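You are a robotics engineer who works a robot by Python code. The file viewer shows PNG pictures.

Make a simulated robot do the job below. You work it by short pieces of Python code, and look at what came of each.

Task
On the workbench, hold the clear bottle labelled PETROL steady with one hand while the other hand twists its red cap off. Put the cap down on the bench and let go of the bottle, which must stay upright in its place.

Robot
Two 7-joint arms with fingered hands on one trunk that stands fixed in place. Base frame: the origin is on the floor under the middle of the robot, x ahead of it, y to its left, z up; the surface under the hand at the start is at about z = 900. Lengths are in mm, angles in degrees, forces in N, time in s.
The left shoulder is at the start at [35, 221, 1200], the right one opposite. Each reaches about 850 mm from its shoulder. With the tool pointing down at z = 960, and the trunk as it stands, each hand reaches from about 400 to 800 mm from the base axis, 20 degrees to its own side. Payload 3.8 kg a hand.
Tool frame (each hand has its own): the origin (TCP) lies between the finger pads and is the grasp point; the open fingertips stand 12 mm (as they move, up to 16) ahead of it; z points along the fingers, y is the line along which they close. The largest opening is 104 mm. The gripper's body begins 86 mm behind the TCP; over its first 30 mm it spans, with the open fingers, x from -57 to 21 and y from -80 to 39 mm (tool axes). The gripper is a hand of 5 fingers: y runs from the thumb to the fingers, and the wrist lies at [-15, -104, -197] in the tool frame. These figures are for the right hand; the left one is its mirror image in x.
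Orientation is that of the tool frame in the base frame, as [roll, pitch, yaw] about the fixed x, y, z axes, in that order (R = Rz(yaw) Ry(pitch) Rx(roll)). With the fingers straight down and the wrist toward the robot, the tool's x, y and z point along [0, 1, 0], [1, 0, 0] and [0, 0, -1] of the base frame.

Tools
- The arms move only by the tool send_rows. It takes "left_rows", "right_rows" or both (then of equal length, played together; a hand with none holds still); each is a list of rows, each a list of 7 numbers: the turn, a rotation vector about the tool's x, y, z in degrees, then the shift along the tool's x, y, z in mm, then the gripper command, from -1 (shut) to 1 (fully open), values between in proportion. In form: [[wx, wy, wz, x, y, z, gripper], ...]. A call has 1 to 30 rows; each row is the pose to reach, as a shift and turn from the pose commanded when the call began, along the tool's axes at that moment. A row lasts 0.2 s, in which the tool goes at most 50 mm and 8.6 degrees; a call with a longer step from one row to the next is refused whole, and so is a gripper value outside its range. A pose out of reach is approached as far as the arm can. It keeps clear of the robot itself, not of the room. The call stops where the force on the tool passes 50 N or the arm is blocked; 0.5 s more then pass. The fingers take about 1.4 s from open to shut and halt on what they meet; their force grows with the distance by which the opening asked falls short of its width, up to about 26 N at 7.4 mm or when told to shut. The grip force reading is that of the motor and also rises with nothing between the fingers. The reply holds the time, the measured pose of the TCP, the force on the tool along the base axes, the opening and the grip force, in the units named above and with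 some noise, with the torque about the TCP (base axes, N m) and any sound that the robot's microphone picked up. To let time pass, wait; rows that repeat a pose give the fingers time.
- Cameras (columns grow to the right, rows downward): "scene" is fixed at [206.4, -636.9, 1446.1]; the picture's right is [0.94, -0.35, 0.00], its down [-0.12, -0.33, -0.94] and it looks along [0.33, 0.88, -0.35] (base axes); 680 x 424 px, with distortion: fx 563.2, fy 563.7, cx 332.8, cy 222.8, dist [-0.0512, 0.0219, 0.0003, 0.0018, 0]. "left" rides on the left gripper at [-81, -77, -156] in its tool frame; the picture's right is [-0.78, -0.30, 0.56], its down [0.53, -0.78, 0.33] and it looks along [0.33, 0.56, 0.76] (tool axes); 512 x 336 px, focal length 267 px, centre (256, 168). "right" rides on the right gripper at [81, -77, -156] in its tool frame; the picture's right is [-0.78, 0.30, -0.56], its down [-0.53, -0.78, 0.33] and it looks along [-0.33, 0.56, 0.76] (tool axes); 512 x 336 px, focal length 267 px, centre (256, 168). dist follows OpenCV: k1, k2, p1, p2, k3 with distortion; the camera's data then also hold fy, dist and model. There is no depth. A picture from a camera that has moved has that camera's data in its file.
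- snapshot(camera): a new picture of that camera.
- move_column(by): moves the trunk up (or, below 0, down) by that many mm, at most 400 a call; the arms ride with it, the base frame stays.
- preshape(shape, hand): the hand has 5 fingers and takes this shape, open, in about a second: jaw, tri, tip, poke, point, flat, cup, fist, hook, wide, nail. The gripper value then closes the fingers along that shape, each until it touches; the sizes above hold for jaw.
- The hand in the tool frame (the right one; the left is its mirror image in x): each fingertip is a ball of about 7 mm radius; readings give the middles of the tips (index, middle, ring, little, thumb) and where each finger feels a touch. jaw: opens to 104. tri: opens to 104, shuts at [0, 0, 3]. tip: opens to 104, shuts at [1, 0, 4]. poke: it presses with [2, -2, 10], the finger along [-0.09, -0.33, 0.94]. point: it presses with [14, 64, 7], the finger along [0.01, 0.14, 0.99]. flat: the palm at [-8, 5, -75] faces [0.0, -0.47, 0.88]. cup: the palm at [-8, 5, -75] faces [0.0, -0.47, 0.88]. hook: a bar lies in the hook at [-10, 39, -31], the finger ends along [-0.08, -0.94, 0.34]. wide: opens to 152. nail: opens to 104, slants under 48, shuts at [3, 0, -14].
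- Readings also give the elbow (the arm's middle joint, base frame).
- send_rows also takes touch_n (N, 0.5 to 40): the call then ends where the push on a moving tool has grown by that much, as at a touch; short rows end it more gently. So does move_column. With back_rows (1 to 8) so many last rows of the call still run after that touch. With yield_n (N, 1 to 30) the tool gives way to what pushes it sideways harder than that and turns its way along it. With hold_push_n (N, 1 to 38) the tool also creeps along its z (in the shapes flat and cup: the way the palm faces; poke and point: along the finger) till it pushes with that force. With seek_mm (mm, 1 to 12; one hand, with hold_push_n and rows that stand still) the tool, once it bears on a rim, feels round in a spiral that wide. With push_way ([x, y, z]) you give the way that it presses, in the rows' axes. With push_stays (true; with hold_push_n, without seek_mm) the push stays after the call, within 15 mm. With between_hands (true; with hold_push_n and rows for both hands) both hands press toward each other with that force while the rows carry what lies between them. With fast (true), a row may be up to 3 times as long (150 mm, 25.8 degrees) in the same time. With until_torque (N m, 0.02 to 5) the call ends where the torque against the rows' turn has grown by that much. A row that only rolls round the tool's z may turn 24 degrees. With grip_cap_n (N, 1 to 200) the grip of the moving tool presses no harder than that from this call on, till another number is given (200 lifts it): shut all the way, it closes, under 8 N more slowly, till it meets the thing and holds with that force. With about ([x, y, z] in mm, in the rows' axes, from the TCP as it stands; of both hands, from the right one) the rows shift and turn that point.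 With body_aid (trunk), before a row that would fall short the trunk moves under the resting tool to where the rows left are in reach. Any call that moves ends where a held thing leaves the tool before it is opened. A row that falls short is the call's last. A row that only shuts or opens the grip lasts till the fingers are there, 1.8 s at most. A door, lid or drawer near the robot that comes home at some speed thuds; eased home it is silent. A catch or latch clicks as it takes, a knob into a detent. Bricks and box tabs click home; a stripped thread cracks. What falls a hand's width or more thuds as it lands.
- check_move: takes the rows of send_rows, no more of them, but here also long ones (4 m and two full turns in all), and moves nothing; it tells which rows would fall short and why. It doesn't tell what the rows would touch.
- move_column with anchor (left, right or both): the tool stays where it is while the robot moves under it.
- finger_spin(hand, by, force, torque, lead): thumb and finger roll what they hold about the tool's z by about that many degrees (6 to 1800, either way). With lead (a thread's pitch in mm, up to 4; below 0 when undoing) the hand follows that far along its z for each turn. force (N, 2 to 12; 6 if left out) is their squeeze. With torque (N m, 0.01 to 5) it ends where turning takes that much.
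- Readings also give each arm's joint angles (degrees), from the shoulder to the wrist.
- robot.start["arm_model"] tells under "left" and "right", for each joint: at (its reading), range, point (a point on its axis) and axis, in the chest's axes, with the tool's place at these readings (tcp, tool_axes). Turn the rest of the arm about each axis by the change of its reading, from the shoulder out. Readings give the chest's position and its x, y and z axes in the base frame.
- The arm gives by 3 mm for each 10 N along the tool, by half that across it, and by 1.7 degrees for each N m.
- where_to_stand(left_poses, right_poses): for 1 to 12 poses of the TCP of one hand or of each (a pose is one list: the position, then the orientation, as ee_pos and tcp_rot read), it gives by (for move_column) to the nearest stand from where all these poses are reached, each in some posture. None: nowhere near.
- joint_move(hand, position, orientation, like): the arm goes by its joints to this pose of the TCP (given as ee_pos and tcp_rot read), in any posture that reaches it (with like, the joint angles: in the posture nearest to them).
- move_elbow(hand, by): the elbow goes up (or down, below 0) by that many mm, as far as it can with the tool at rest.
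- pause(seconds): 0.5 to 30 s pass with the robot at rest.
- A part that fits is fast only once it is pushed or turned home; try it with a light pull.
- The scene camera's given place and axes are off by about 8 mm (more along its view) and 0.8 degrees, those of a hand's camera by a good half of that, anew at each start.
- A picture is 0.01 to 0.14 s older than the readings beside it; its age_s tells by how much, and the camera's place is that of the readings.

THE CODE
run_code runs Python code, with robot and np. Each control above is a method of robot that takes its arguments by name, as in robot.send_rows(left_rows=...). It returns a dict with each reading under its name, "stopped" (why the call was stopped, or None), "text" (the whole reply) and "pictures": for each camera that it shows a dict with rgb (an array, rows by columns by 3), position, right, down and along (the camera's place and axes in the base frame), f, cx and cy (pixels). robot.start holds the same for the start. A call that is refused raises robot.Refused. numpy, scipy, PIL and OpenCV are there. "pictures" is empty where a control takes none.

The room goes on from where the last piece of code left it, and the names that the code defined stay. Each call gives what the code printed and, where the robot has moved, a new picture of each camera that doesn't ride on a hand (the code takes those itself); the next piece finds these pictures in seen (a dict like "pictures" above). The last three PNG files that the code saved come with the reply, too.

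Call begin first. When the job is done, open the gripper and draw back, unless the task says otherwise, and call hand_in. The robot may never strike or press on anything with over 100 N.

Request:
begin()

```text
The code runs in /workdir/runs/start0.
time: 0.0
left_ee_pos: [486.3, 112.2, 1258.6]
left_tcp_rot: [-180.0, 0.0, 90.1]
left_wrist_force: [0.0, -0.3, -0.5]
left_ft_torque: [-0.02, 0.03, 0.01]
left_opening: 103.5
left_grasp_force: 0.1
left_shape: jaw
left_fingertips: [[-5.5, 58.4, 3.4], [11.0, 59.5, 4.5], [27.8, 60.1, -0.3], [43.3, 57.0, -18.4], [0.1, -58.7, 2.2]]
left_joint angles: [98.2, 31.1, -48.4, 100.9, 63.5, -114.9, 53.3]
left_elbow: [293.7, 353.3, 1232.5]
right_ee_pos: [374.0, -212.1, 1336.1]
right_tcp_rot: [180.0, 0.1, 90.1]
right_wrist_force: [0.9, 0.4, 0.4]
right_ft_torque: [0.02, 0.01, 0.01]
right_opening: 103.5
right_grasp_force: 0.0
right_shape: jaw
right_fingertips: [[4.9, 57.7, 3.0], [-11.9, 59.1, 4.3], [-28.4, 59.2, -0.5], [-42.7, 57.3, -19.0], [-0.4, -58.9, 2.0]]
right_joint angles: [11.3, 132.5, 39.3, 109.4, -55.9, 79.3, -138.8]
right_elbow: [36.0, -424.6, 1412.8]
trunk travel left (down, up): [-275.0, 181.0]
chest position: [-4.2, -1.0, 1203.4]
chest axes: [[0.9961, 0.0004, -0.0879], [-0.0004, 1.0, 0.0], [0.0879, 0.0, 0.9961]]
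at 0 s; pictures: scene
```

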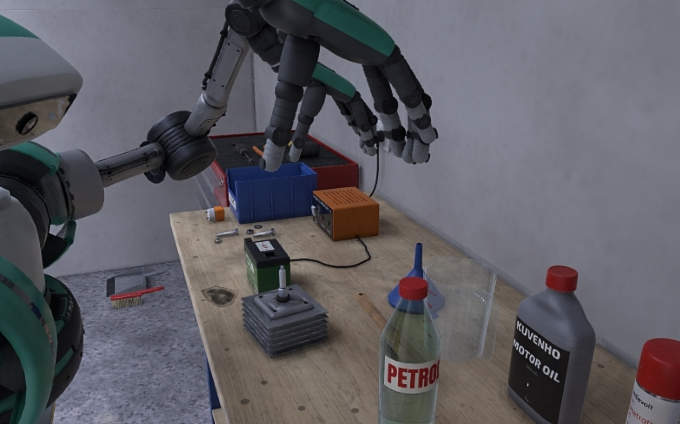

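```python
from PIL import Image
import numpy as np, cv2
print(robot.start.keys())
print(robot.start['arm_model'])
def save(p,name,scale=2):
    im=Image.fromarray(p['rgb']); im=im.resize((im.width*scale,im.height*scale),Image.LANCZOS); im.save(name)
S={}
for c in ['scene','left','right']:
    r=robot.snapshot(camera=c)
    S[c]=r['pictures'][c]
    print(c,{k:v for k,v in S[c].items() if k!='rgb'})
    save(S[c],c+'.png')
print(r['text'])
```

```text
dict_keys(['stopped', 'text', 'time', 'left_ee_pos', 'left_tcp_rot', 'left_wrist_force', 'left_ft_torque', 'left_opening', 'left_grasp_force', 'left_shape', 'left_fingertips', 'left_joint angles', 'left_elbow', 'right_ee_pos', 'right_tcp_rot', 'right_wrist_force', 'right_ft_torque', 'right_opening', 'right_grasp_force', 'right_shape', 'right_fingertips', 'right_joint angles', 'right_elbow', 'trunk travel left (down, up)', 'chest position', 'chest axes', 'pictures', 'arm_model'])
{'left': {'at': [98.16, 31.07, -48.41, 100.87, 63.47, -114.86, 53.27], 'range': [[-66.0, 170.0], [-23.0, 147.0], [-147.0, 147.0], [2.0, 144.0], [-164.0, 164.0], [-115.0, 115.0], [-172.0, 172.0]], 'point': [[39.7, 152.1, 0.2], [39.7, 221.1, 0.2], [114.0, 266.3, 10.9], [295.8, 352.9, 56.8], [335.0, 288.1, 135.3], [362.3, 126.0, 286.1], [399.2, 126.1, 245.2]], 'axis': [[0.0, -1.0, 0.0], [-0.1421, 0.0, 0.9899], [-0.8478, -0.5161, -0.1217], [0.4454, -0.5685, -0.6917], [-0.1228, 0.7265, -0.6761], [-0.5945, -0.5993, -0.536], [-0.6694, -0.0004, 0.7429]], 'slides': [False, False, False, False, False, False, False], 'tcp': [483.7, 111.1, 98.7], 'tool_axes': [[-0.0014, 1.0, -0.0008], [0.9962, 0.0015, 0.0875], [0.0875, -0.0006, -0.9962]]}, 'right': {'at': [11.34, 132.48, 39.33, 109.38, -55.89, 79.25, -138.75], 'range': [[-66.0, 170.0], [-23.0, 147.0], [-147.0,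 147.0], [2.0, 144.0], [-164.0, 164.0], [-115.0, 115.0], [-172.0, 172.0]], 'point': [[39.7, -152.0, 0.2], [39.7, -221.1, 0.2], [28.1, -285.7, 58.3], [20.6, -423.8, 211.7], [94.1, -372.1, 273.5], [244.1, -227.5, 353.0], [280.9, -227.4, 312.1]], 'axis': [[0.0, -1.0, 0.0], [-0.9804, 0.0, -0.1968], [-0.1329, -0.7375, 0.6621], [-0.7337, 0.5224, 0.4346], [0.6727, 0.6485, 0.3562], [-0.4907, 0.7514, -0.4412], [0.6695, 0.0011, -0.7428]], 'slides': [False, False, False, False, False, False, False], 'tcp': [365.4, -212.3, 165.6], 'tool_axes': [[-0.0013, 1.0, 0.0003], [0.9962, 0.0012, 0.0877], [0.0877, 0.0004, -0.9962]]}}
scene {'position': array([ 206.4, -636.9, 1446.1]), 'right': array([ 0.9375, -0.348 ,  0.    ]), 'down': array([-0.1217, -0.328 , -0.9368]), 'along': array([ 0.326 ,  0.8782, -0.3499]), 'f': 563.2, 'cx': 332.8, 'cy': 222.8, 'fy': 563.7, 'dist': array([-0.0512,  0.0219,  0.0003,  0.0018,  0.    ]), 'model': 'radial', 'age_s': 0.107}
left {'position': array([ 409.8,   31.2, 1415.6]), 'right': array([-0.2947, -0.777 , -0.5562]), 'down': array([-0.7785,  0.5329, -0.3318]), 'along': array([ 0.5542,  0.3353, -0.7619]), 'f': 266.9, 'cx': 256.0, 'cy': 168.0, 'age_s': 0.039}
right {'position': array([ 298.3, -130.4, 1491. ]), 'right': array([ 0.298 , -0.7754,  0.5568]), 'down': array([-0.7756, -0.5367, -0.3323]), 'along': array([ 0.5565, -0.3328, -0.7613]), 'f': 266.9, 'cx': 256.0, 'cy': 168.0, 'age_s': 0.025}
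taken
at 0 s; pictures: scene.png, left.png, right.png
```

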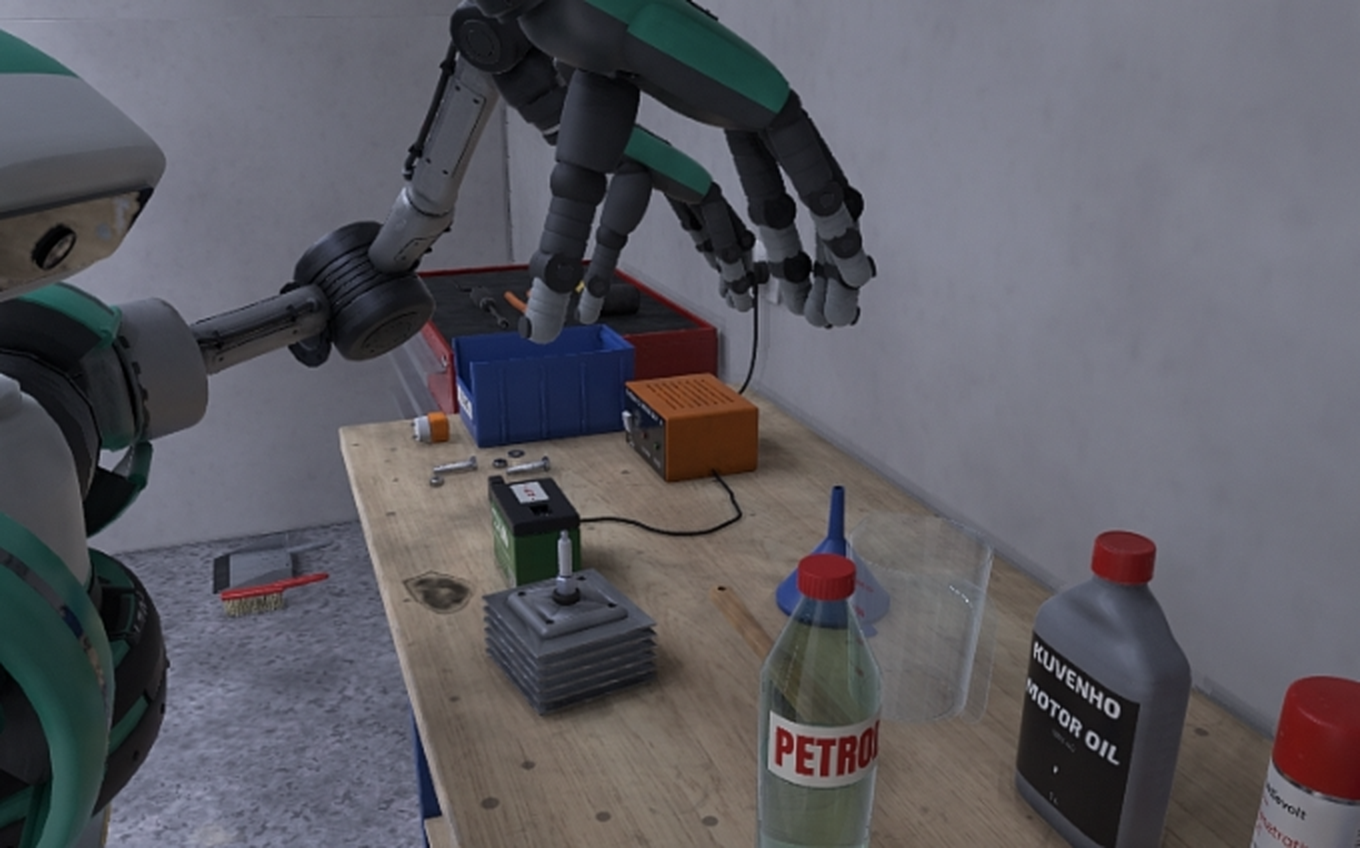

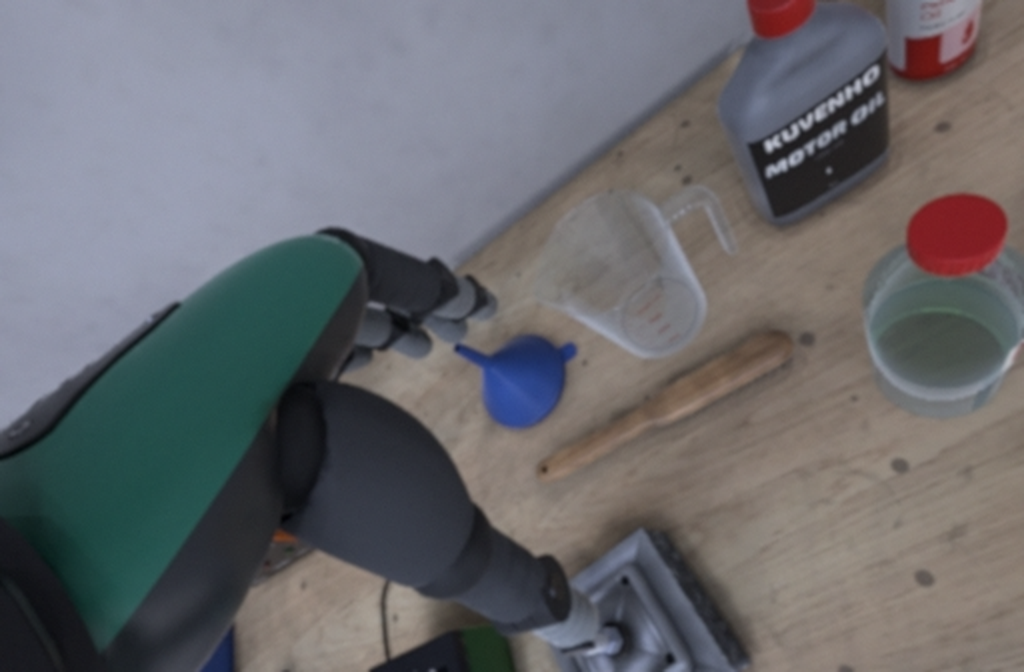

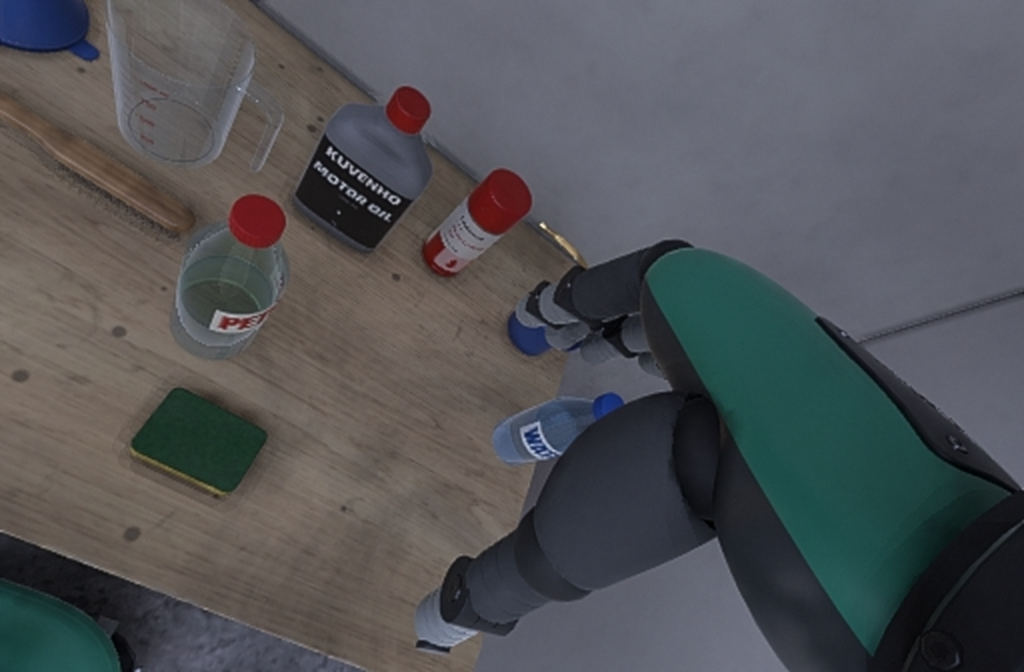

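```python
from scipy.spatial.transform import Rotation as Rot
np.set_printoptions(precision=1,suppress=True,linewidth=150)
def ray(p,u,v):
    x=(u-p['cx'])/p['f']; y=(v-p['cy'])/p.get('fy',p['f'])
    if 'dist' in p:
        K=np.array([[p['f'],0,p['cx']],[0,p['fy'],p['cy']],[0,0,1.]])
        x,y=cv2.undistortPoints(np.array([[[u,v]]],float),K,np.array(p['dist']))[0,0]
    d=np.array(p['along'])+x*np.array(p['right'])+y*np.array(p['down'])
    return np.array(p['position'],float),d/np.linalg.norm(d)
def tri(obs):
    A=np.zeros((3,3));b=np.zeros(3);R=[]
    for p,u,v in obs:
        o,d=ray(p,u,v);M=np.eye(3)-np.outer(d,d);A+=M;b+=M@o;R.append((o,M))
    X=np.linalg.solve(A,b)
    return X,np.array([np.linalg.norm(M@(X-o)) for o,M in R])
def onz(p,u,v,z):
    o,d=ray(p,u,v);return o+d*(z-o[2])/d[2]
def proj(p,X):
    X=np.array(X,float)-p['position'];c=np.array([X@p['right'],X@p['down'],X@p['along']])
    if 'dist' in p:
        K=np.array([[p['f'],0,p['cx']],[0,p['fy'],p['cy']],[0,0,1.]])
        return cv2.projectPoints(c.reshape(1,1,3),np.zeros(3),np.zeros(3),K,np.array(p['dist']))[0][0,0]
    return np.array([p['cx']+p['f']*c[0]/c[2],p['cy']+p['f']*c[1]/c[2]])
def crop(p,box,name,scale=6):
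    im=Image.fromarray(p['rgb']).crop(box); im=im.resize((im.width*scale,im.height*scale),Image.BICUBIC); im.save(name)
s,l,r_=S['scene'],S['left'],S['right']
print('cap',tri([(s,413,282),(l,479,114),(r_,129,107)]))
print('oil cap',tri([(s,562,271),(r_,205,51.5)]))
print('knot',tri([(l,450,233),(r_,59.5,166)]),tri([(l,462,289),(r_,10,188)]),tri([(l,403.5,169.5),(r_,99,111)]))
print('funnel top',tri([(s,419,244),(l,229,174)]))
print('brush end',tri([(s,360,295),(l,271,234.5)]))
print('plug top',tri([(s,282.5,266.5),(l,285,327)]))
for n,p,u,v in [('bottle base',r_,107,158),('bottle base',l,468,178),('sponge',r_,66,224),('sponge',r_,111,249),('sponge',r_,134,222),('sponge',r_,90,200),('jug',r_,86,62),('jug',l,330,158),('oil',r_,150,105),('oil',r_,184,125),('spray',r_,222,127),('water',r_,258,220),('brush',r_,95,112),('edge',r_,0,265),('edge',r_,180,334),('edge',r_,270,240),('head',s,270,357),('head',s,329,335),('head',s,243,323),('head',l,373,333)]:
    print(n,onz(p,u,v,900))
crop(s,(360,250,480,424),'a.png',6);crop(l,(412,80,512,220),'b.png',6);crop(r_,(60,80,170,260),'c.png',6)
```

```text
cap (array([ 524.5,  -71.6, 1128.1]), array([1. , 1.7, 1.9]))
oil cap (array([ 730.1, -105.3, 1121.3]), array([2.1, 2.1]))
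knot (array([470.8,  -9.3, 904.9]), array([0.6, 0.6])) (array([399.4,  22.9, 906.8]), array([0.6, 0.6])) (array([572.8,  -8.1, 973.4]), array([3.5, 3.5]))
funnel top (array([ 725.6,  269.2, 1016.9]), array([0.7, 0.7]))
brush end (array([600.4, 268.1, 927.1]), array([1.1, 1.1]))
plug top (array([ 435.7,  248.1, 1023.9]), array([3.7, 3.7]))
bottle base [532.1 -63.4 900. ]
bottle base [533.2 -79.8 900. ]
sponge [385.8 -79.1 900. ]
sponge [ 379.1 -168.2  900. ]
sponge [ 442.  -177.8  900. ]
sponge [441.6 -86.6 900. ]
jug [703.6  94.4 900. ]
jug [696.   88.2 900. ]
oil [704.4 -63.8 900. ]
oil [ 712.3 -156.   900. ]
spray [ 780.7 -245.1  900. ]
water [ 591.4 -449.1  900. ]
brush [608.6  12.  900. ]
edge [293.6 -40.3 900. ]
edge [ 292.7 -364.3  900. ]
edge [ 559.3 -503.1  900. ]
head [389.  161.5 900. ]
head [506.9 192.5 900. ]
head [369.3 287.9 900. ]
head [385.8 169.2 900. ]
at 0 s; pictures: a.png, b.png, c.png
```

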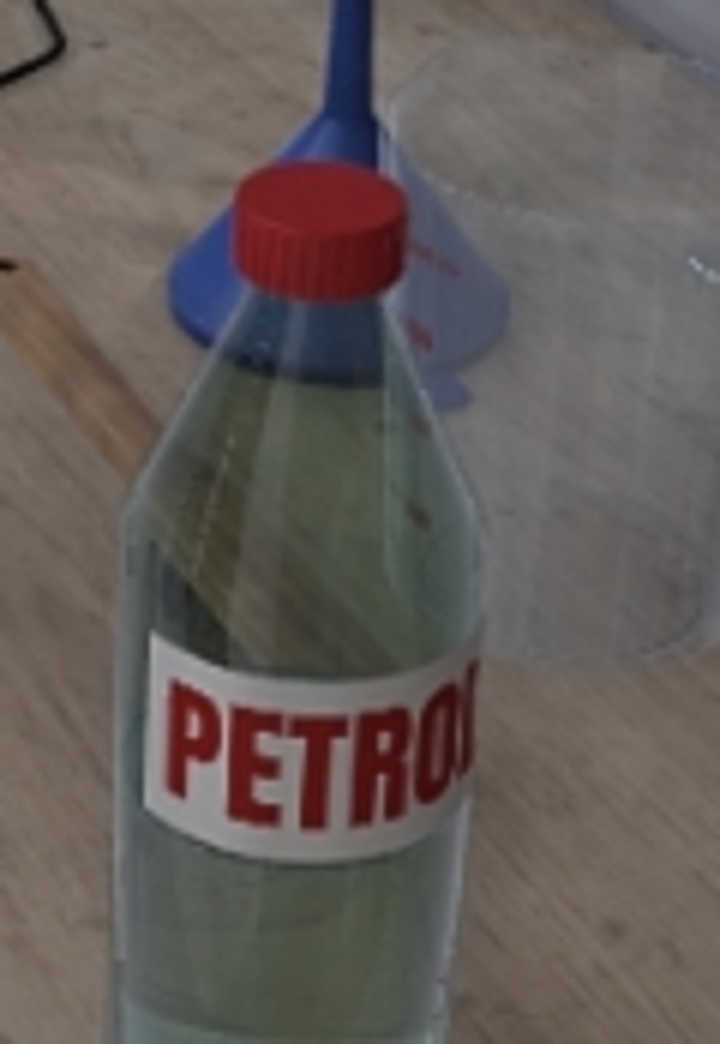

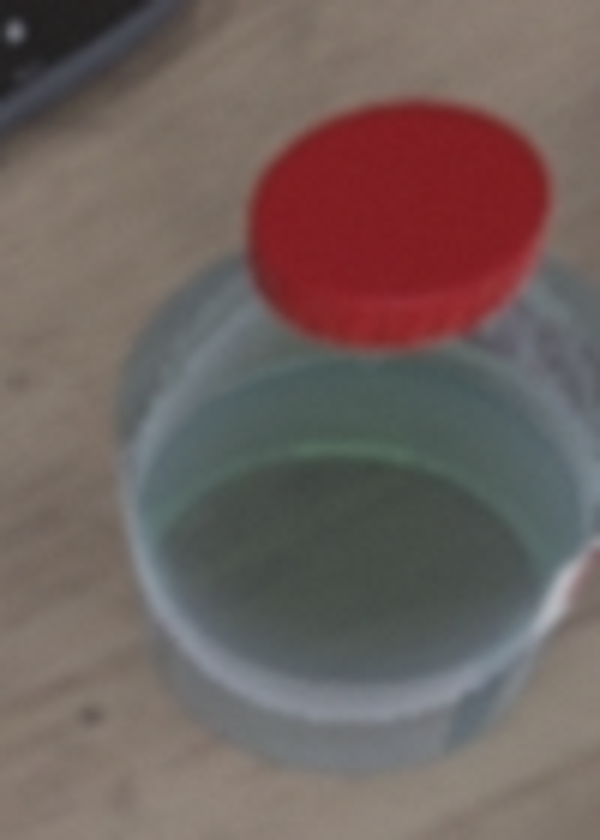

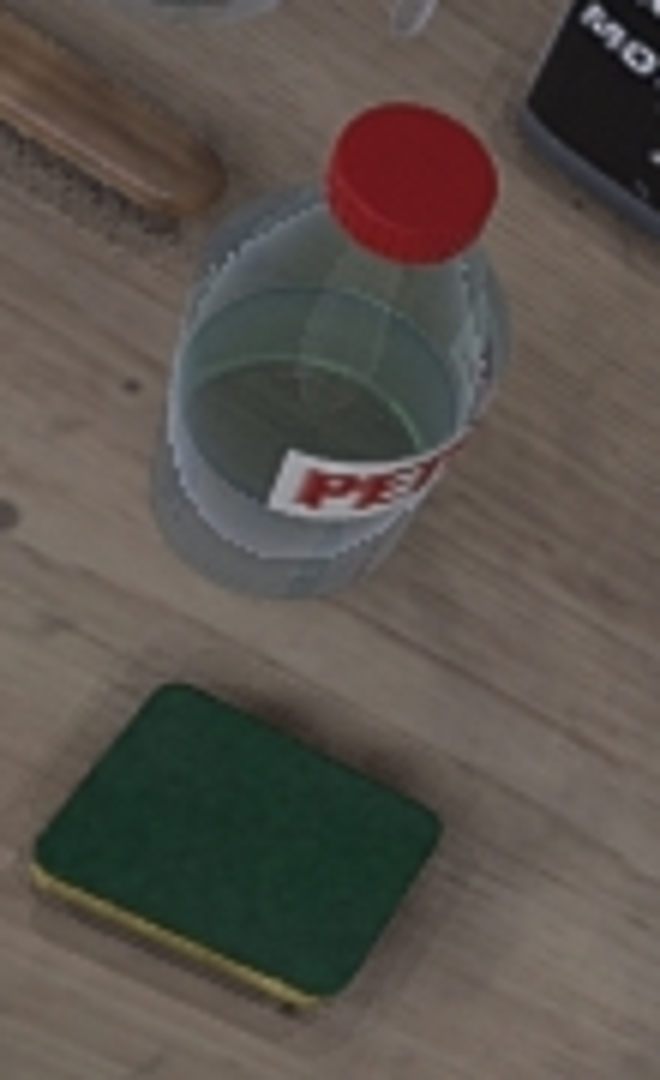

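```python
# profile from scene camera: intersect rays with vertical plane through axis
B=np.array([524.5,-71.6])
def onplane(p,u,v,B):
    o,d=ray(p,u,v); n=np.r_[B-o[:2],0]; n/=np.linalg.norm(n)
    X=o+d*((np.r_[B,0]-o)@n)/(d@n); t=np.array([n[1],-n[0],0])
    return np.array([(X-np.r_[B,0])@t,X[2]])
for n,(u,v) in dict(capL=(236,200),capR=(409,200),capLb=(236,262),capRb=(405,265),neckL=(250,295),neckR=(385,300),shL=(124,515),shR=(487,525),bL=(112,1000),bR=(455,1000)).items():
    print(n,onplane(s,360+u/6-0.5,250+v/6-0.5,B))
def eul(R): return Rot.from_matrix(R).as_euler('xyz',degrees=True)
def Rm(e): return Rot.from_euler('xyz',e,degrees=True).as_matrix()
def sideR(az,tilt=0):
    a=np.radians(az);z=np.array([np.cos(a),np.sin(a),0]);x=np.array([0,0,1.]);y=np.cross(z,x)
    R=np.c_[x,y,z]
    return R@Rot.from_euler('y',-tilt,degrees=True).as_matrix()
def downR(yaw): return Rm([180,0,yaw])
from scipy.optimize import least_squares
AM=robot.start['arm_model']
def fk(h,q,cp,ca):
    m=AM[h];R=np.eye(3);t=np.zeros(3);pts=[]
    for i in range(7):
        p=np.array(m['point'][i]);a=np.array(m['axis'][i]);a=a/np.linalg.norm(a)
        pts.append(R@p+t)
        Ri=Rot.from_rotvec(a*np.radians(q[i]-m['at'][i])).as_matrix()
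        t=R@(p-Ri@p)+t;R=R@Ri
    C=np.array(ca).T
    return C@(R@np.array(m['tcp'])+t)+cp, C@R@np.array(m['tool_axes']).T,[C@p+cp for p in pts]
cp=np.array(robot.start['chest position']);ca=robot.start['chest axes']
for h in ['left','right']: print(fk(h,AM[h]['at'],cp,ca))
def ik(h,P,R,q0,cp=cp,ca=ca,w=0.02):
    rg=np.array(AM[h]['range']);q0=np.clip(np.array(q0,float),rg[:,0]+1e-3,rg[:,1]-1e-3)
    def f(q):
        p,r,_=fk(h,q,cp,ca);return np.r_[p-P,Rot.from_matrix(r@R.T).as_rotvec()*200,w*(q-q0)]
    o=least_squares(f,q0,bounds=(rg[:,0],rg[:,1]));return o.x,np.linalg.norm(o.fun[:6])
for az in [50,70,90]:
    print(az,robot.where_to_stand(right_poses=[[525,-72,1010,*eul(sideR(az))]],left_poses=[[525,-72,1120,180,0,45]])['text'])
for yaw in [-30,0,30,60,90,120,150]:
    print(yaw,robot.where_to_stand(left_poses=[[525,-72,1120,180,0,yaw]])['text'])
```

```text
capL [ -17.8 1124.4]
capR [  18.3 1127.2]
capLb [ -17.2 1109.7]
capRb [  18.4 1111.9]
neckL [ -13.9 1102.1]
neckR [  14.7 1103.2]
shL [ -39.1 1045.2]
shR [  39.7 1050.2]
bL [-37.9 912.9]
bR [ 41.2 922.8]
(array([ 486.2,  110.3, 1259.2]), array([[-0.,  1., -0.],
       [ 1.,  0., -0.],
       [-0., -0., -1.]]), [array([  35.3,  151.1, 1200.1]), array([  35.3,  220.1, 1200.1]), array([ 110.2,  265.3, 1204.2]), array([ 295.3,  352. , 1234. ]), array([ 341.3,  287.2, 1308.7]), array([ 381.8,  125.1, 1456.5]), array([ 414.9,  125.3, 1412.6])])
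(array([ 374.4, -213.2, 1336.2]), array([[-0.,  1., -0.],
       [ 1.,  0.,  0.],
       [ 0., -0., -1.]]), [array([  35.4, -153. , 1200.1]), array([  35.5, -222.1, 1200.1]), array([  29. , -286.7, 1259. ]), array([  35.1, -424.8, 1412.5]), array([ 113.7, -373.1, 1467.6]), array([ 270.1, -228.4, 1533.6]), array([ 303.1, -228.3, 1489.6])])
solution.py:74: UserWarning: Gimbal lock detected. Setting third angle to zero since it is not possible to uniquely determine all angles.
50 by: 0.0
70 by: 0.0
90 by: 0.0
-30 by: None
0 by: 0.0
30 by: 0.0
60 by: 0.0
90 by: 0.0
120 by: 0.0
150 by: 0.0
at 0 s; pictures: scene
```

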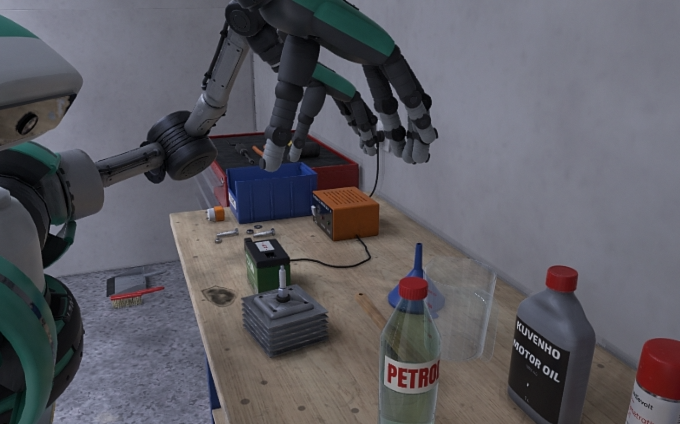

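```python
import warnings; warnings.filterwarnings('ignore')
rng=np.random.default_rng(0)
def sols(h,P,R,n=25):
    rg=np.array(AM[h]['range']);out=[]
    for i in range(n):
        q,e=ik(h,np.array(P,float),R,rg[:,0]+rng.random(7)*(rg[:,1]-rg[:,0]),w=0.001)
        if e<1:
            pts=fk(h,q,cp,ca)[2]
            out.append((pts[3][2],q,pts[3],np.min(np.minimum(q-rg[:,0],rg[:,1]-q))))
    for o in sorted(out,key=lambda o:o[0]): print(o[1],'elbow',o[2],'margin %.0f'%o[3])
for az in [60,80]:
    print(az);sols('right',[525,-72,1000],sideR(az),16)
last=robot.start
def pose(h): return np.array(last[h+'_ee_pos'],float),Rm(last[h+'_tcp_rot'])
def mkrows(h,wps,g,step=25,rstep=5,base=None):
    P0,R0=base if base is not None else pose(h);rows=[];Pa,Ra=P0,R0
    for P,R in wps:
        P=np.array(P,float);rv=Rot.from_matrix(Ra.T@R).as_rotvec()
        n=max(1,int(np.ceil(max(np.linalg.norm(P-Pa)/step,np.degrees(np.linalg.norm(rv))/rstep))))
        for i in range(1,n+1):
            Pi=Pa+(P-Pa)*i/n;Ri=Ra@Rot.from_rotvec(rv*i/n).as_matrix()
            rows.append([*Rot.from_matrix(R0.T@Ri).as_rotvec(degrees=True),*(R0.T@(Pi-P0)),g])
        Pa,Ra=P,R
    return [[float(x) for x in r] for r in rows]
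rows=mkrows('right',[([450,-260,1200],sideR(70))],1,40,8)
print(len(rows));print(robot.check_move(right_rows=rows)['text'])
```

```text
60
[ -4.2   1.2  -6.  118.1  43.3 -25.   49.8] elbow [  17.8 -225.3  907.1] margin 24
[  -3.4    6.7   -8.8  118.1 -141.9   21.7 -120.6] elbow [  21.6 -251.8  908.4] margin 22
[  -0.7   19.2  -15.7  118.1 -164.    16.2  -88.6] elbow [  36.3 -310.9  920.3] margin 0
[  -0.7   19.2  -15.7  118.1 -164.    16.2  -88.6] elbow [  36.3 -310.9  920.3] margin 0
[  -4.1  -23.     6.1  118.1 -129.4   41.4 -157.6] elbow [  21.4 -110.9  928.8] margin 0
[ -4.1 -23.    6.1 118.1  50.6 -41.4  22.4] elbow [  21.4 -110.9  928.8] margin 0
[  32.3   54.9  -59.6  118.1  -49.3  -33.4 -168.8] elbow [ 135.4 -446.2 1039.1] margin 3
[  54.4   58.8  -84.4  118.1  -50.6  -42.2 -156.7] elbow [ 171.2 -456.8 1087.5] margin 15
[  78.    57.1 -110.7  118.1  -49.3  -50.9 -146.7] elbow [ 206.1 -452.4 1137. ] margin 25
[ 101.8   46.9 -138.5  118.1  135.1   62.7   46.4] elbow [ 250.6 -421.8 1203.5] margin 9
[-66.  147.   25.4 118.2 141.4  72.6  58.5] elbow [ 282.4 -370.3 1256.7] margin 0
80
[  6.5  -6.6   8.5 107.9  69.9 -55.7  22.3] elbow [  71.9 -193.1  910.3] margin 16
[   5.5    7.7   -0.5  107.9 -102.3   43.3 -153. ] elbow [  67.3 -260.8  910.9] margin 19
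[  5.6  10.8  -2.5 107.9  79.5 -40.5  27.8] elbow [  67.6 -275.5  913.3] margin 34
[ 10.8 -23.   20.3 107.9  60.3 -69.6  15. ] elbow [  90.4 -117.4  931.4] margin 0
[  15.8   43.4  -29.3  107.9  -66.6   10.2 -160.1] elbow [ 102.5 -412.4  986.9] margin 12
[ 21.   48.9 -37.1 107.9 -34.    5.5 172. ] elbow [ 114.7 -430.5 1009.2] margin 0
[ 22.4  50.1 -39.2 107.9 -19.4   4.9 158.5] elbow [ 117.7 -434.2 1014.6] margin 13
[  25.7   52.4  -43.6  107.9 -164.    -4.8  -54.7] elbow [ 124.1 -441.1 1025.9] margin 0
[  25.7   52.4  -43.6  107.9 -164.    -4.8  -54.7] elbow [ 124.1 -441.1 1025.9] margin 0
[  96.3   55.3 -129.4  107.9   99.3   38.6   72.4] elbow [ 220.9 -449.1 1185.5] margin 18
[ -66.   140.2   25.   107.9  -69.9  -55.7 -101.6] elbow [ 264.2 -399.1 1250.3] margin 0
[-66.  140.3  25.  107.9 110.1  55.6  78.4] elbow [ 264.2 -399.1 1250.3] margin 0
12
every row is in reach
right fingertips at the last pose, as now bent (base frame): [[506.0, -277.0, 1206.0], [507.0, -276.0, 1189.0], [506.0, -280.0, 1172.0], [497.0, -297.0, 1157.0], [395.0, -238.0, 1200.0]]
at 0 s; pictures: scene
```

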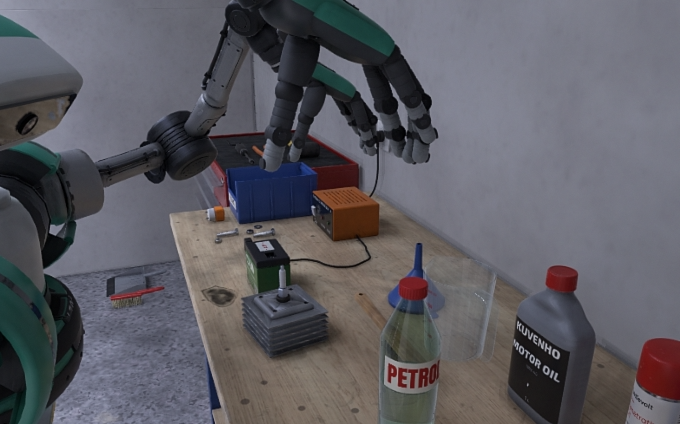

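```python
def show(r,hs=('left','right')):
    global last
    last=r
    print('t',r['time'],'stopped',r['stopped'])
    for h in hs:
        print(h,'pos',r[h+'_ee_pos'],'rot',r[h+'_tcp_rot'],'F',r[h+'_wrist_force'],'T',r[h+'_ft_torque'],'open',r[h+'_opening'],'grip',r[h+'_grasp_force'],'q',r[h+'_joint angles'],'elb',r[h+'_elbow'])
G={'left':1,'right':1}
def go(h,wps,g=None,step=25,rstep=5,**kw):
    if g is not None: G[h]=g
    rows=mkrows(h,wps,G[h],step,rstep)
    assert len(rows)<=30,len(rows)
    t=robot.check_move(**{h+'_rows':rows})['text']
    if not t.startswith('every row'): print(t);return None
    r=robot.send_rows(**{h+'_rows':rows},**kw);show(r);return r
def snap(c,name=None,scale=2):
    p=robot.snapshot(camera=c)['pictures'][c];save(p,name or c+'.png',scale);return p
AZ=75
Rr=sideR(AZ)
r=go('right',[([470,-240,1220],Rr)],step=25,rstep=5)
print(r['text'])
p1=snap('right')
```

```text
t 4.3 stopped None
left pos [486.5, 112.2, 1258.4] rot [-180.0, 0.0, 90.1] F [-0.4, 0.1, 0.5] T [0.01, 0.02, -0.01] open 103.5 grip 0.0 q [98.1, 31.1, -48.4, 100.9, 63.4, -114.8, 53.3] elb [293.7, 353.3, 1232.5]
right pos [471.7, -241.6, 1221.5] rot [-32.1, -89.8, -73.1] F [0.5, -0.2, -0.2] T [0.0, -0.01, 0.0] open 103.5 grip 0.0 q [4.0, 46.2, 25.5, 125.8, -85.7, 45.7, -115.7] elb [57.1, -440.9, 1005.6]
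time: 4.3
left_ee_pos: [486.5, 112.2, 1258.4]
left_tcp_rot: [-180.0, 0.0, 90.1]
left_wrist_force: [-0.4, 0.1, 0.5]
left_ft_torque: [0.01, 0.02, -0.01]
left_opening: 103.5
left_grasp_force: 0.0
left_shape: jaw
left_fingertips: [[-5.5, 58.4, 3.4], [11.0, 59.5, 4.5], [27.8, 60.1, -0.3], [43.3, 57.0, -18.4], [0.1, -58.7, 2.2]]
left_joint angles: [98.1, 31.1, -48.4, 100.9, 63.4, -114.8, 53.3]
left_elbow: [293.7, 353.3, 1232.5]
right_ee_pos: [471.7, -241.6, 1221.5]
right_tcp_rot: [-32.1, -89.8, -73.1]
right_wrist_force: [0.5, -0.2, -0.2]
right_ft_torque: [0.0, -0.01, 0.0]
right_opening: 103.5
right_grasp_force: 0.0
right_shape: jaw
right_fingertips: [[4.9, 57.7, 3.0], [-11.9, 59.1, 4.3], [-28.4, 59.2, -0.5], [-42.7, 57.3, -19.0], [-0.4, -58.9, 2.0]]
right_joint angles: [4.0, 46.2, 25.5, 125.8, -85.7, 45.7, -115.7]
right_elbow: [57.1, -440.9, 1005.6]
right joints allow a turn about the tool's z of: [360.0, -30.0]
trunk travel left (down, up): [-275.0, 181.0]
chest position: [-4.2, -1.0, 1203.5]
chest axes: [[0.9961, 0.0, -0.0879], [0.0, 1.0, 0.0], [0.0879, 0.0, 0.9961]]
at 4 s; pictures: scene, right.png
```

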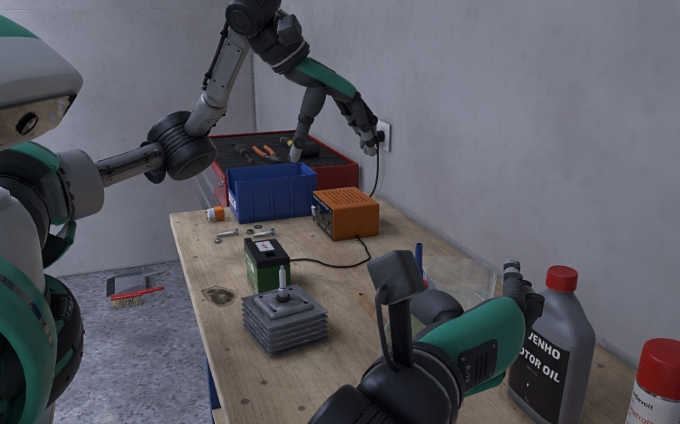

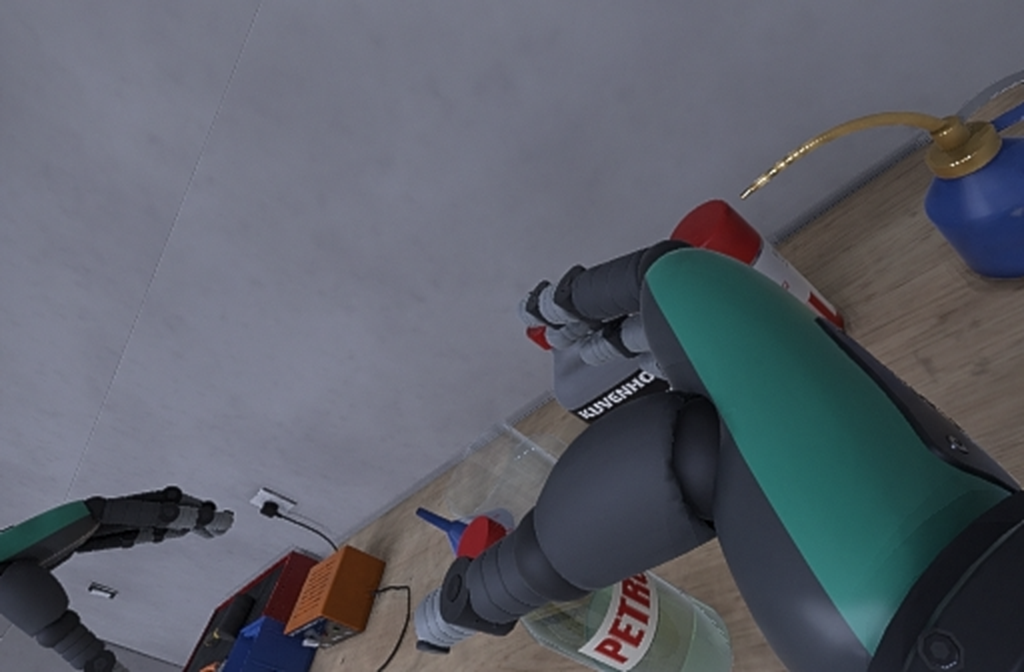

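```python
zr=Rr[:,2];yr=Rr[:,1]
Pg=np.array([524.5,-71.6,1015])
r=go('right',[(Pg-120*zr+[0,0,90],Rr)],step=20)
p2=snap('right','r2.png')
print(proj(p2,[524.5,-71.6,1127]))
r=go('right',[(Pg-110*zr,Rr)],step=15,touch_n=8)
p3=snap('right','r3.png')
print(proj(p3,[524.5,-71.6,1127]))
```

```text
t 6.2 stopped None
left pos [486.6, 112.1, 1258.3] rot [-180.0, 0.0, 90.1] F [0.0, -0.1, 0.2] T [0.01, -0.03, -0.03] open 103.5 grip 0.0 q [98.1, 31.1, -48.4, 100.9, 63.4, -114.8, 53.3] elb [293.7, 353.3, 1232.5]
right pos [492.7, -185.6, 1101.8] rot [-58.9, -89.9, -45.7] F [-0.5, -0.6, 0.3] T [0.03, -0.03, -0.03] open 103.5 grip 0.0 q [-1.0, 35.9, 10.0, 122.5, -90.6, 35.7, -132.3] elb [40.4, -398.5, 965.6]
[170.5 225.3]
t 10.1 stopped None
left pos [486.5, 112.2, 1258.3] rot [-180.0, 0.0, 90.1] F [-0.5, 0.0, -0.1] T [0.02, 0.01, -0.01] open 103.5 grip 0.0 q [98.1, 31.1, -48.4, 100.9, 63.4, -114.8, 53.3] elb [293.7, 353.3, 1232.5]
right pos [493.7, -178.2, 1018.2] rot [-24.2, -89.8, -80.8] F [-0.2, 0.6, -0.1] T [0.04, 0.0, 0.0] open 103.5 grip 0.1 q [-5.1, 27.5, 7.1, 115.0, -83.2, 35.2, -153.0] elb [17.1, -362.1, 940.5]
[ 88.3 183.1]
at 10 s; pictures: scene, r2.png, r3.png
```

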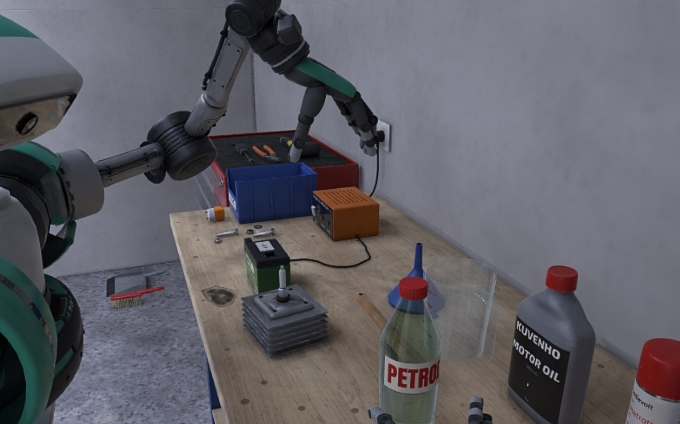

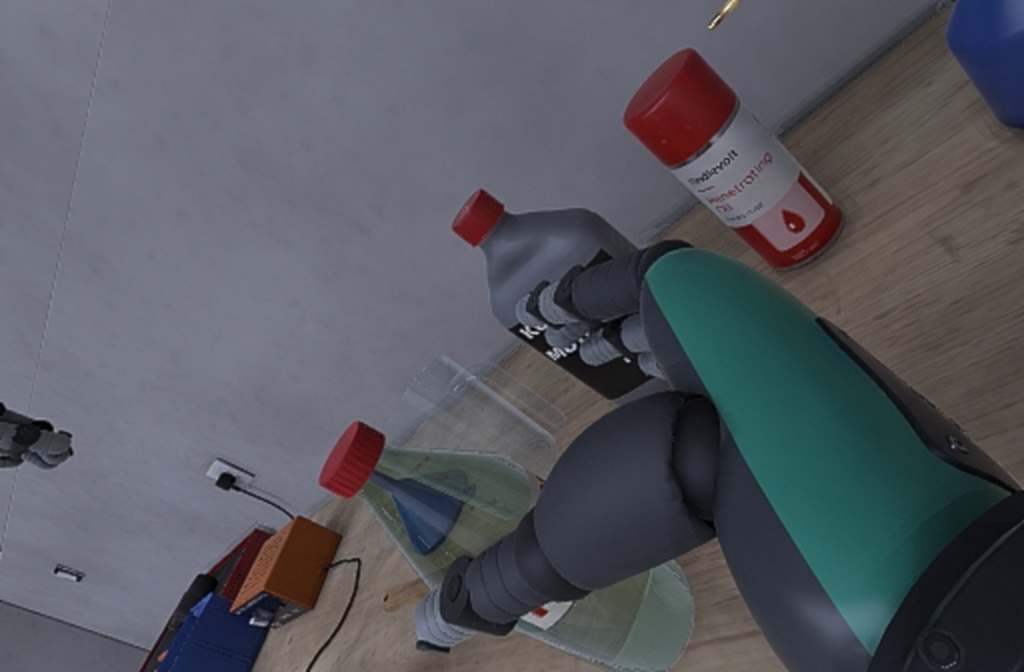

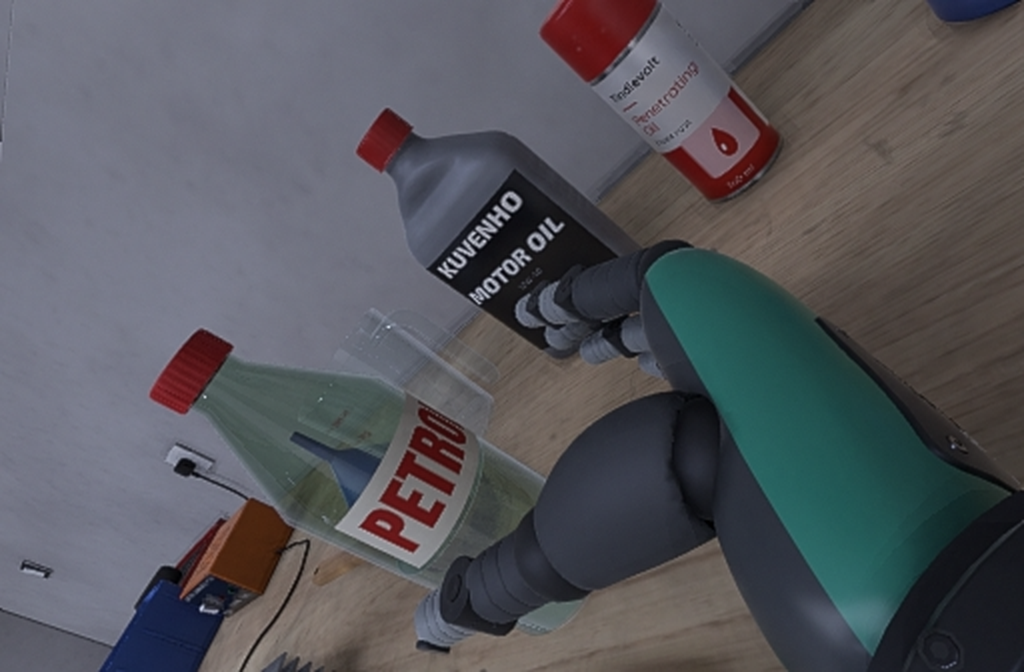

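```python
r=go('left',[([520,-20,1240],downR(75))],step=20)
p4=snap('left','l4.png')
def capmask(p,X=(524.5,-71.6,1119)):
    im=p['rgb'].astype(float);red=(im[...,0]-np.maximum(im[...,1],im[...,2]))/(im.sum(2)/3+10)
    up=4;red=cv2.resize(red,None,fx=up,fy=up,interpolation=cv2.INTER_CUBIC)
    u,v=proj(p,X);c=(int((v+.5)*up),int((u+.5)*up))
    m=(red>0.45*np.median(red[c[0]-8:c[0]+8,c[1]-8:c[1]+8])).astype(np.uint8)
    n,lab=cv2.connectedComponents(m);ys,xs=np.nonzero(lab==lab[c])
    return np.c_[(xs+.5)/up-.5,(ys+.5)/up-.5]
dirs=np.array([[np.cos(a),np.sin(a)] for a in np.linspace(0,2*np.pi,24,endpoint=False)])
def cappts(x):
    a=np.linspace(0,2*np.pi,48,endpoint=False)
    return np.array([[x[0]+x[3]*np.cos(t),x[1]+x[3]*np.sin(t),z] for t in a for z in (x[2],x[2]-x[4])])
def fitcap(ps,x0=(524.5,-71.6,1127,18,17)):
    sup=[(capmask(p,(x0[0],x0[1],x0[2]-8))@dirs.T).max(0) for p in ps]
    def f(x):
        C=cappts(x);return np.concatenate([(np.array([proj(p,c) for c in C])@dirs.T).max(0)-s_ for p,s_ in zip(ps,sup)])
    o=least_squares(f,x0,loss='soft_l1');return o.x,np.sqrt((o.fun.reshape(len(ps),-1)**2).mean(1))
print(fitcap([s,l,r_,p2,p3,p4]))
print(fitcap([r_,p2,p3]))
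print(fitcap([l,p4,p3]))
print(fitcap([l,p4]))
```

```text
t 12.0 stopped None
left pos [518.2, -20.8, 1239.6] rot [-180.0, 0.0, 74.9] F [-1.0, 0.7, -0.1] T [0.0, 0.01, -0.01] open 103.5 grip 0.0 q [106.0, 17.2, -63.2, 85.7, 68.4, -97.7, 47.9] elb [314.0, 281.3, 1270.5]
right pos [493.7, -178.5, 1018.1] rot [-24.2, -89.8, -80.8] F [0.2, 0.1, -0.6] T [0.01, 0.0, 0.0] open 103.5 grip 0.1 q [-5.0, 27.4, 7.2, 114.9, -83.3, 35.4, -152.9] elb [17.1, -362.1, 940.5]
(array([ 525.5,  -71.8, 1128. ,   17.5,   14.2]), array([1.3, 1. , 1.1, 1.7, 0.5, 2.1]))
(array([ 524.6,  -70.9, 1127.6,   17.4,   14.3]), array([0.5, 0.8, 1.4]))
(array([ 526.5,  -72.2, 1128.6,   17.6,   14.1]), array([0.6, 1.3, 0.8]))
(array([ 526.1,  -71.8, 1131.7,   17.4,   14.5]), array([0.8, 0.8]))
at 12 s; pictures: scene, l4.png
```

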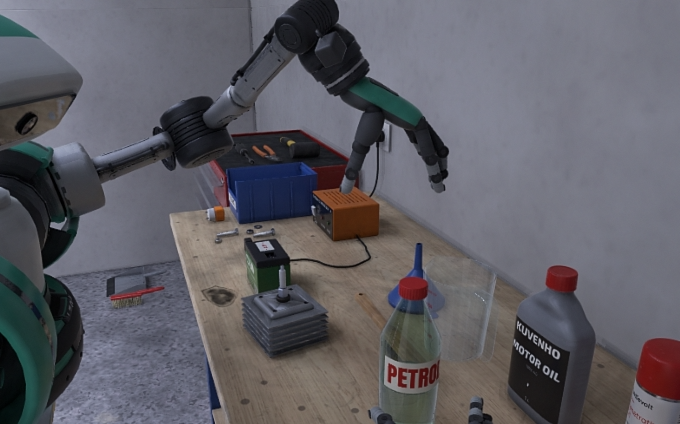

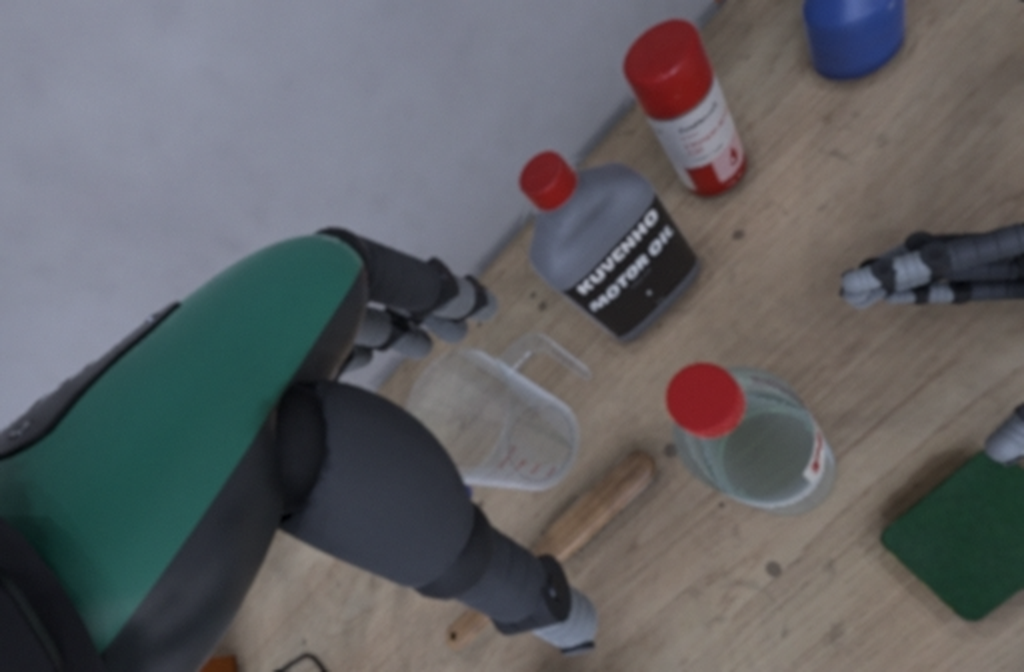

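```python
B=np.array([525.3,-71.5])
Pg=np.array([*B,1012])
r=go('right',[(Pg-80*zr,Rr),(Pg-20*zr,Rr)],step=6,touch_n=3)
p5=snap('right');p6=snap('left')
print(fitcap([p5,p6]))
```

```text
t 16.1 stopped None
left pos [517.9, -19.7, 1239.4] rot [179.9, 0.1, 75.0] F [0.3, 0.2, 0.5] T [0.0, 0.02, -0.03] open 103.5 grip 0.0 q [106.0, 17.3, -63.1, 85.8, 68.4, -97.6, 48.0] elb [315.1, 279.1, 1270.7]
right pos [521.8, -90.2, 1010.8] rot [126.4, -89.5, 128.5] F [-1.0, 0.1, -0.4] T [0.0, 0.01, -0.01] open 103.5 grip 0.1 q [3.6, 23.2, -7.9, 112.8, -101.9, 27.0, -141.7] elb [59.3, -329.9, 930.4]
(array([ 525.7,  -71.5, 1128.3,   17.5,   14.2]), array([0.6, 1.5]))
at 16 s; pictures: scene, right.png, left.png
```

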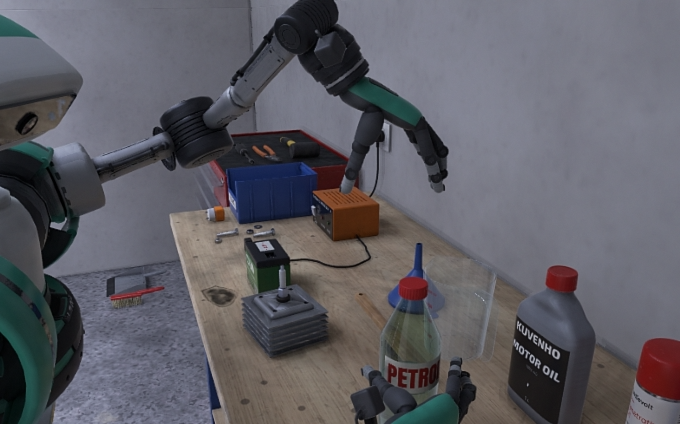

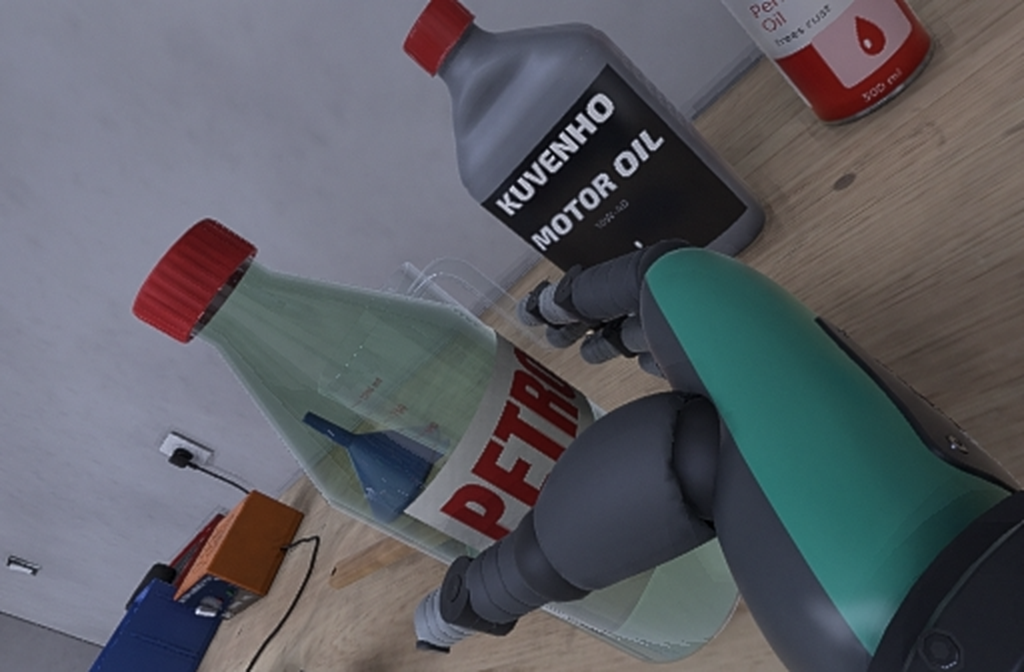

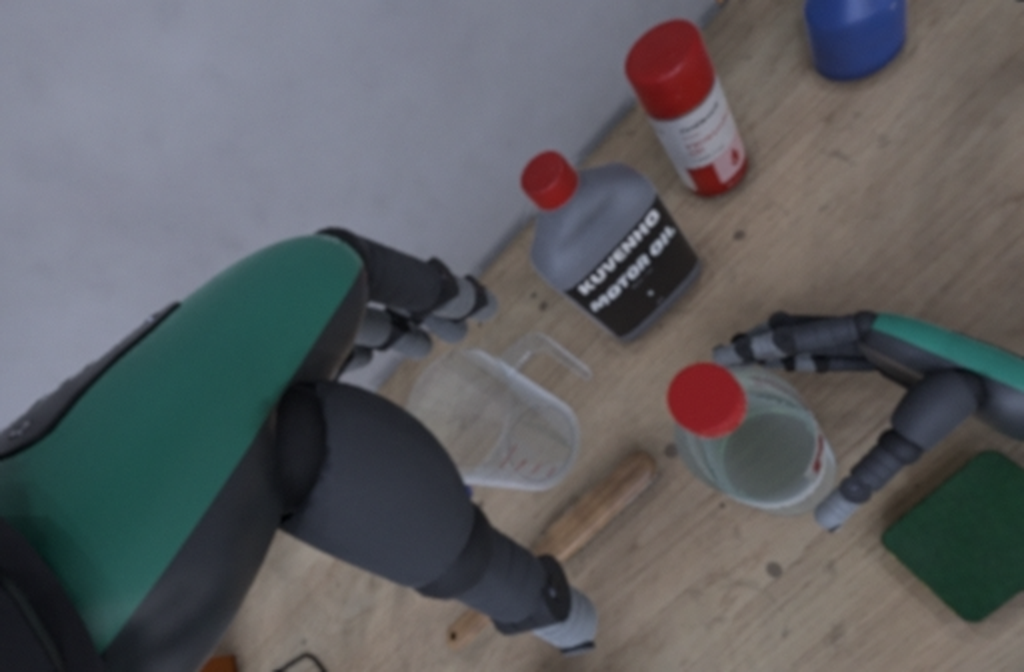

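```python
r=go('right',[(Pg+6*zr,Rr)],step=3,touch_n=3)
P,R=pose('right');print('bottle in tool',R.T@(np.r_[B,P[2]]-P))
p5=snap('right');p6=snap('left')
print(fitcap([p5,p6]))
```

```text
t 18.4 stopped None
left pos [517.9, -19.7, 1239.4] rot [179.9, 0.1, 75.0] F [0.5, 0.2, 0.0] T [0.01, 0.01, 0.0] open 103.5 grip 0.0 q [106.0, 17.3, -63.1, 85.8, 68.4, -97.6, 48.0] elb [315.1, 279.1, 1270.7]
right pos [528.1, -65.6, 1010.2] rot [-27.9, -89.8, -77.2] F [-0.1, 0.9, -0.2] T [0.03, 0.0, -0.03] open 103.5 grip 0.1 q [5.4, 20.4, -10.8, 112.0, -107.9, 26.1, -137.8] elb [68.0, -313.8, 926.1]
bottle in tool [ 0.  -1.2 -6.4]
(array([ 526.7,  -71.6, 1126.8,   17.7,   14.6]), array([0.6, 1.6]))
at 18 s; pictures: scene, right.png, left.png
```

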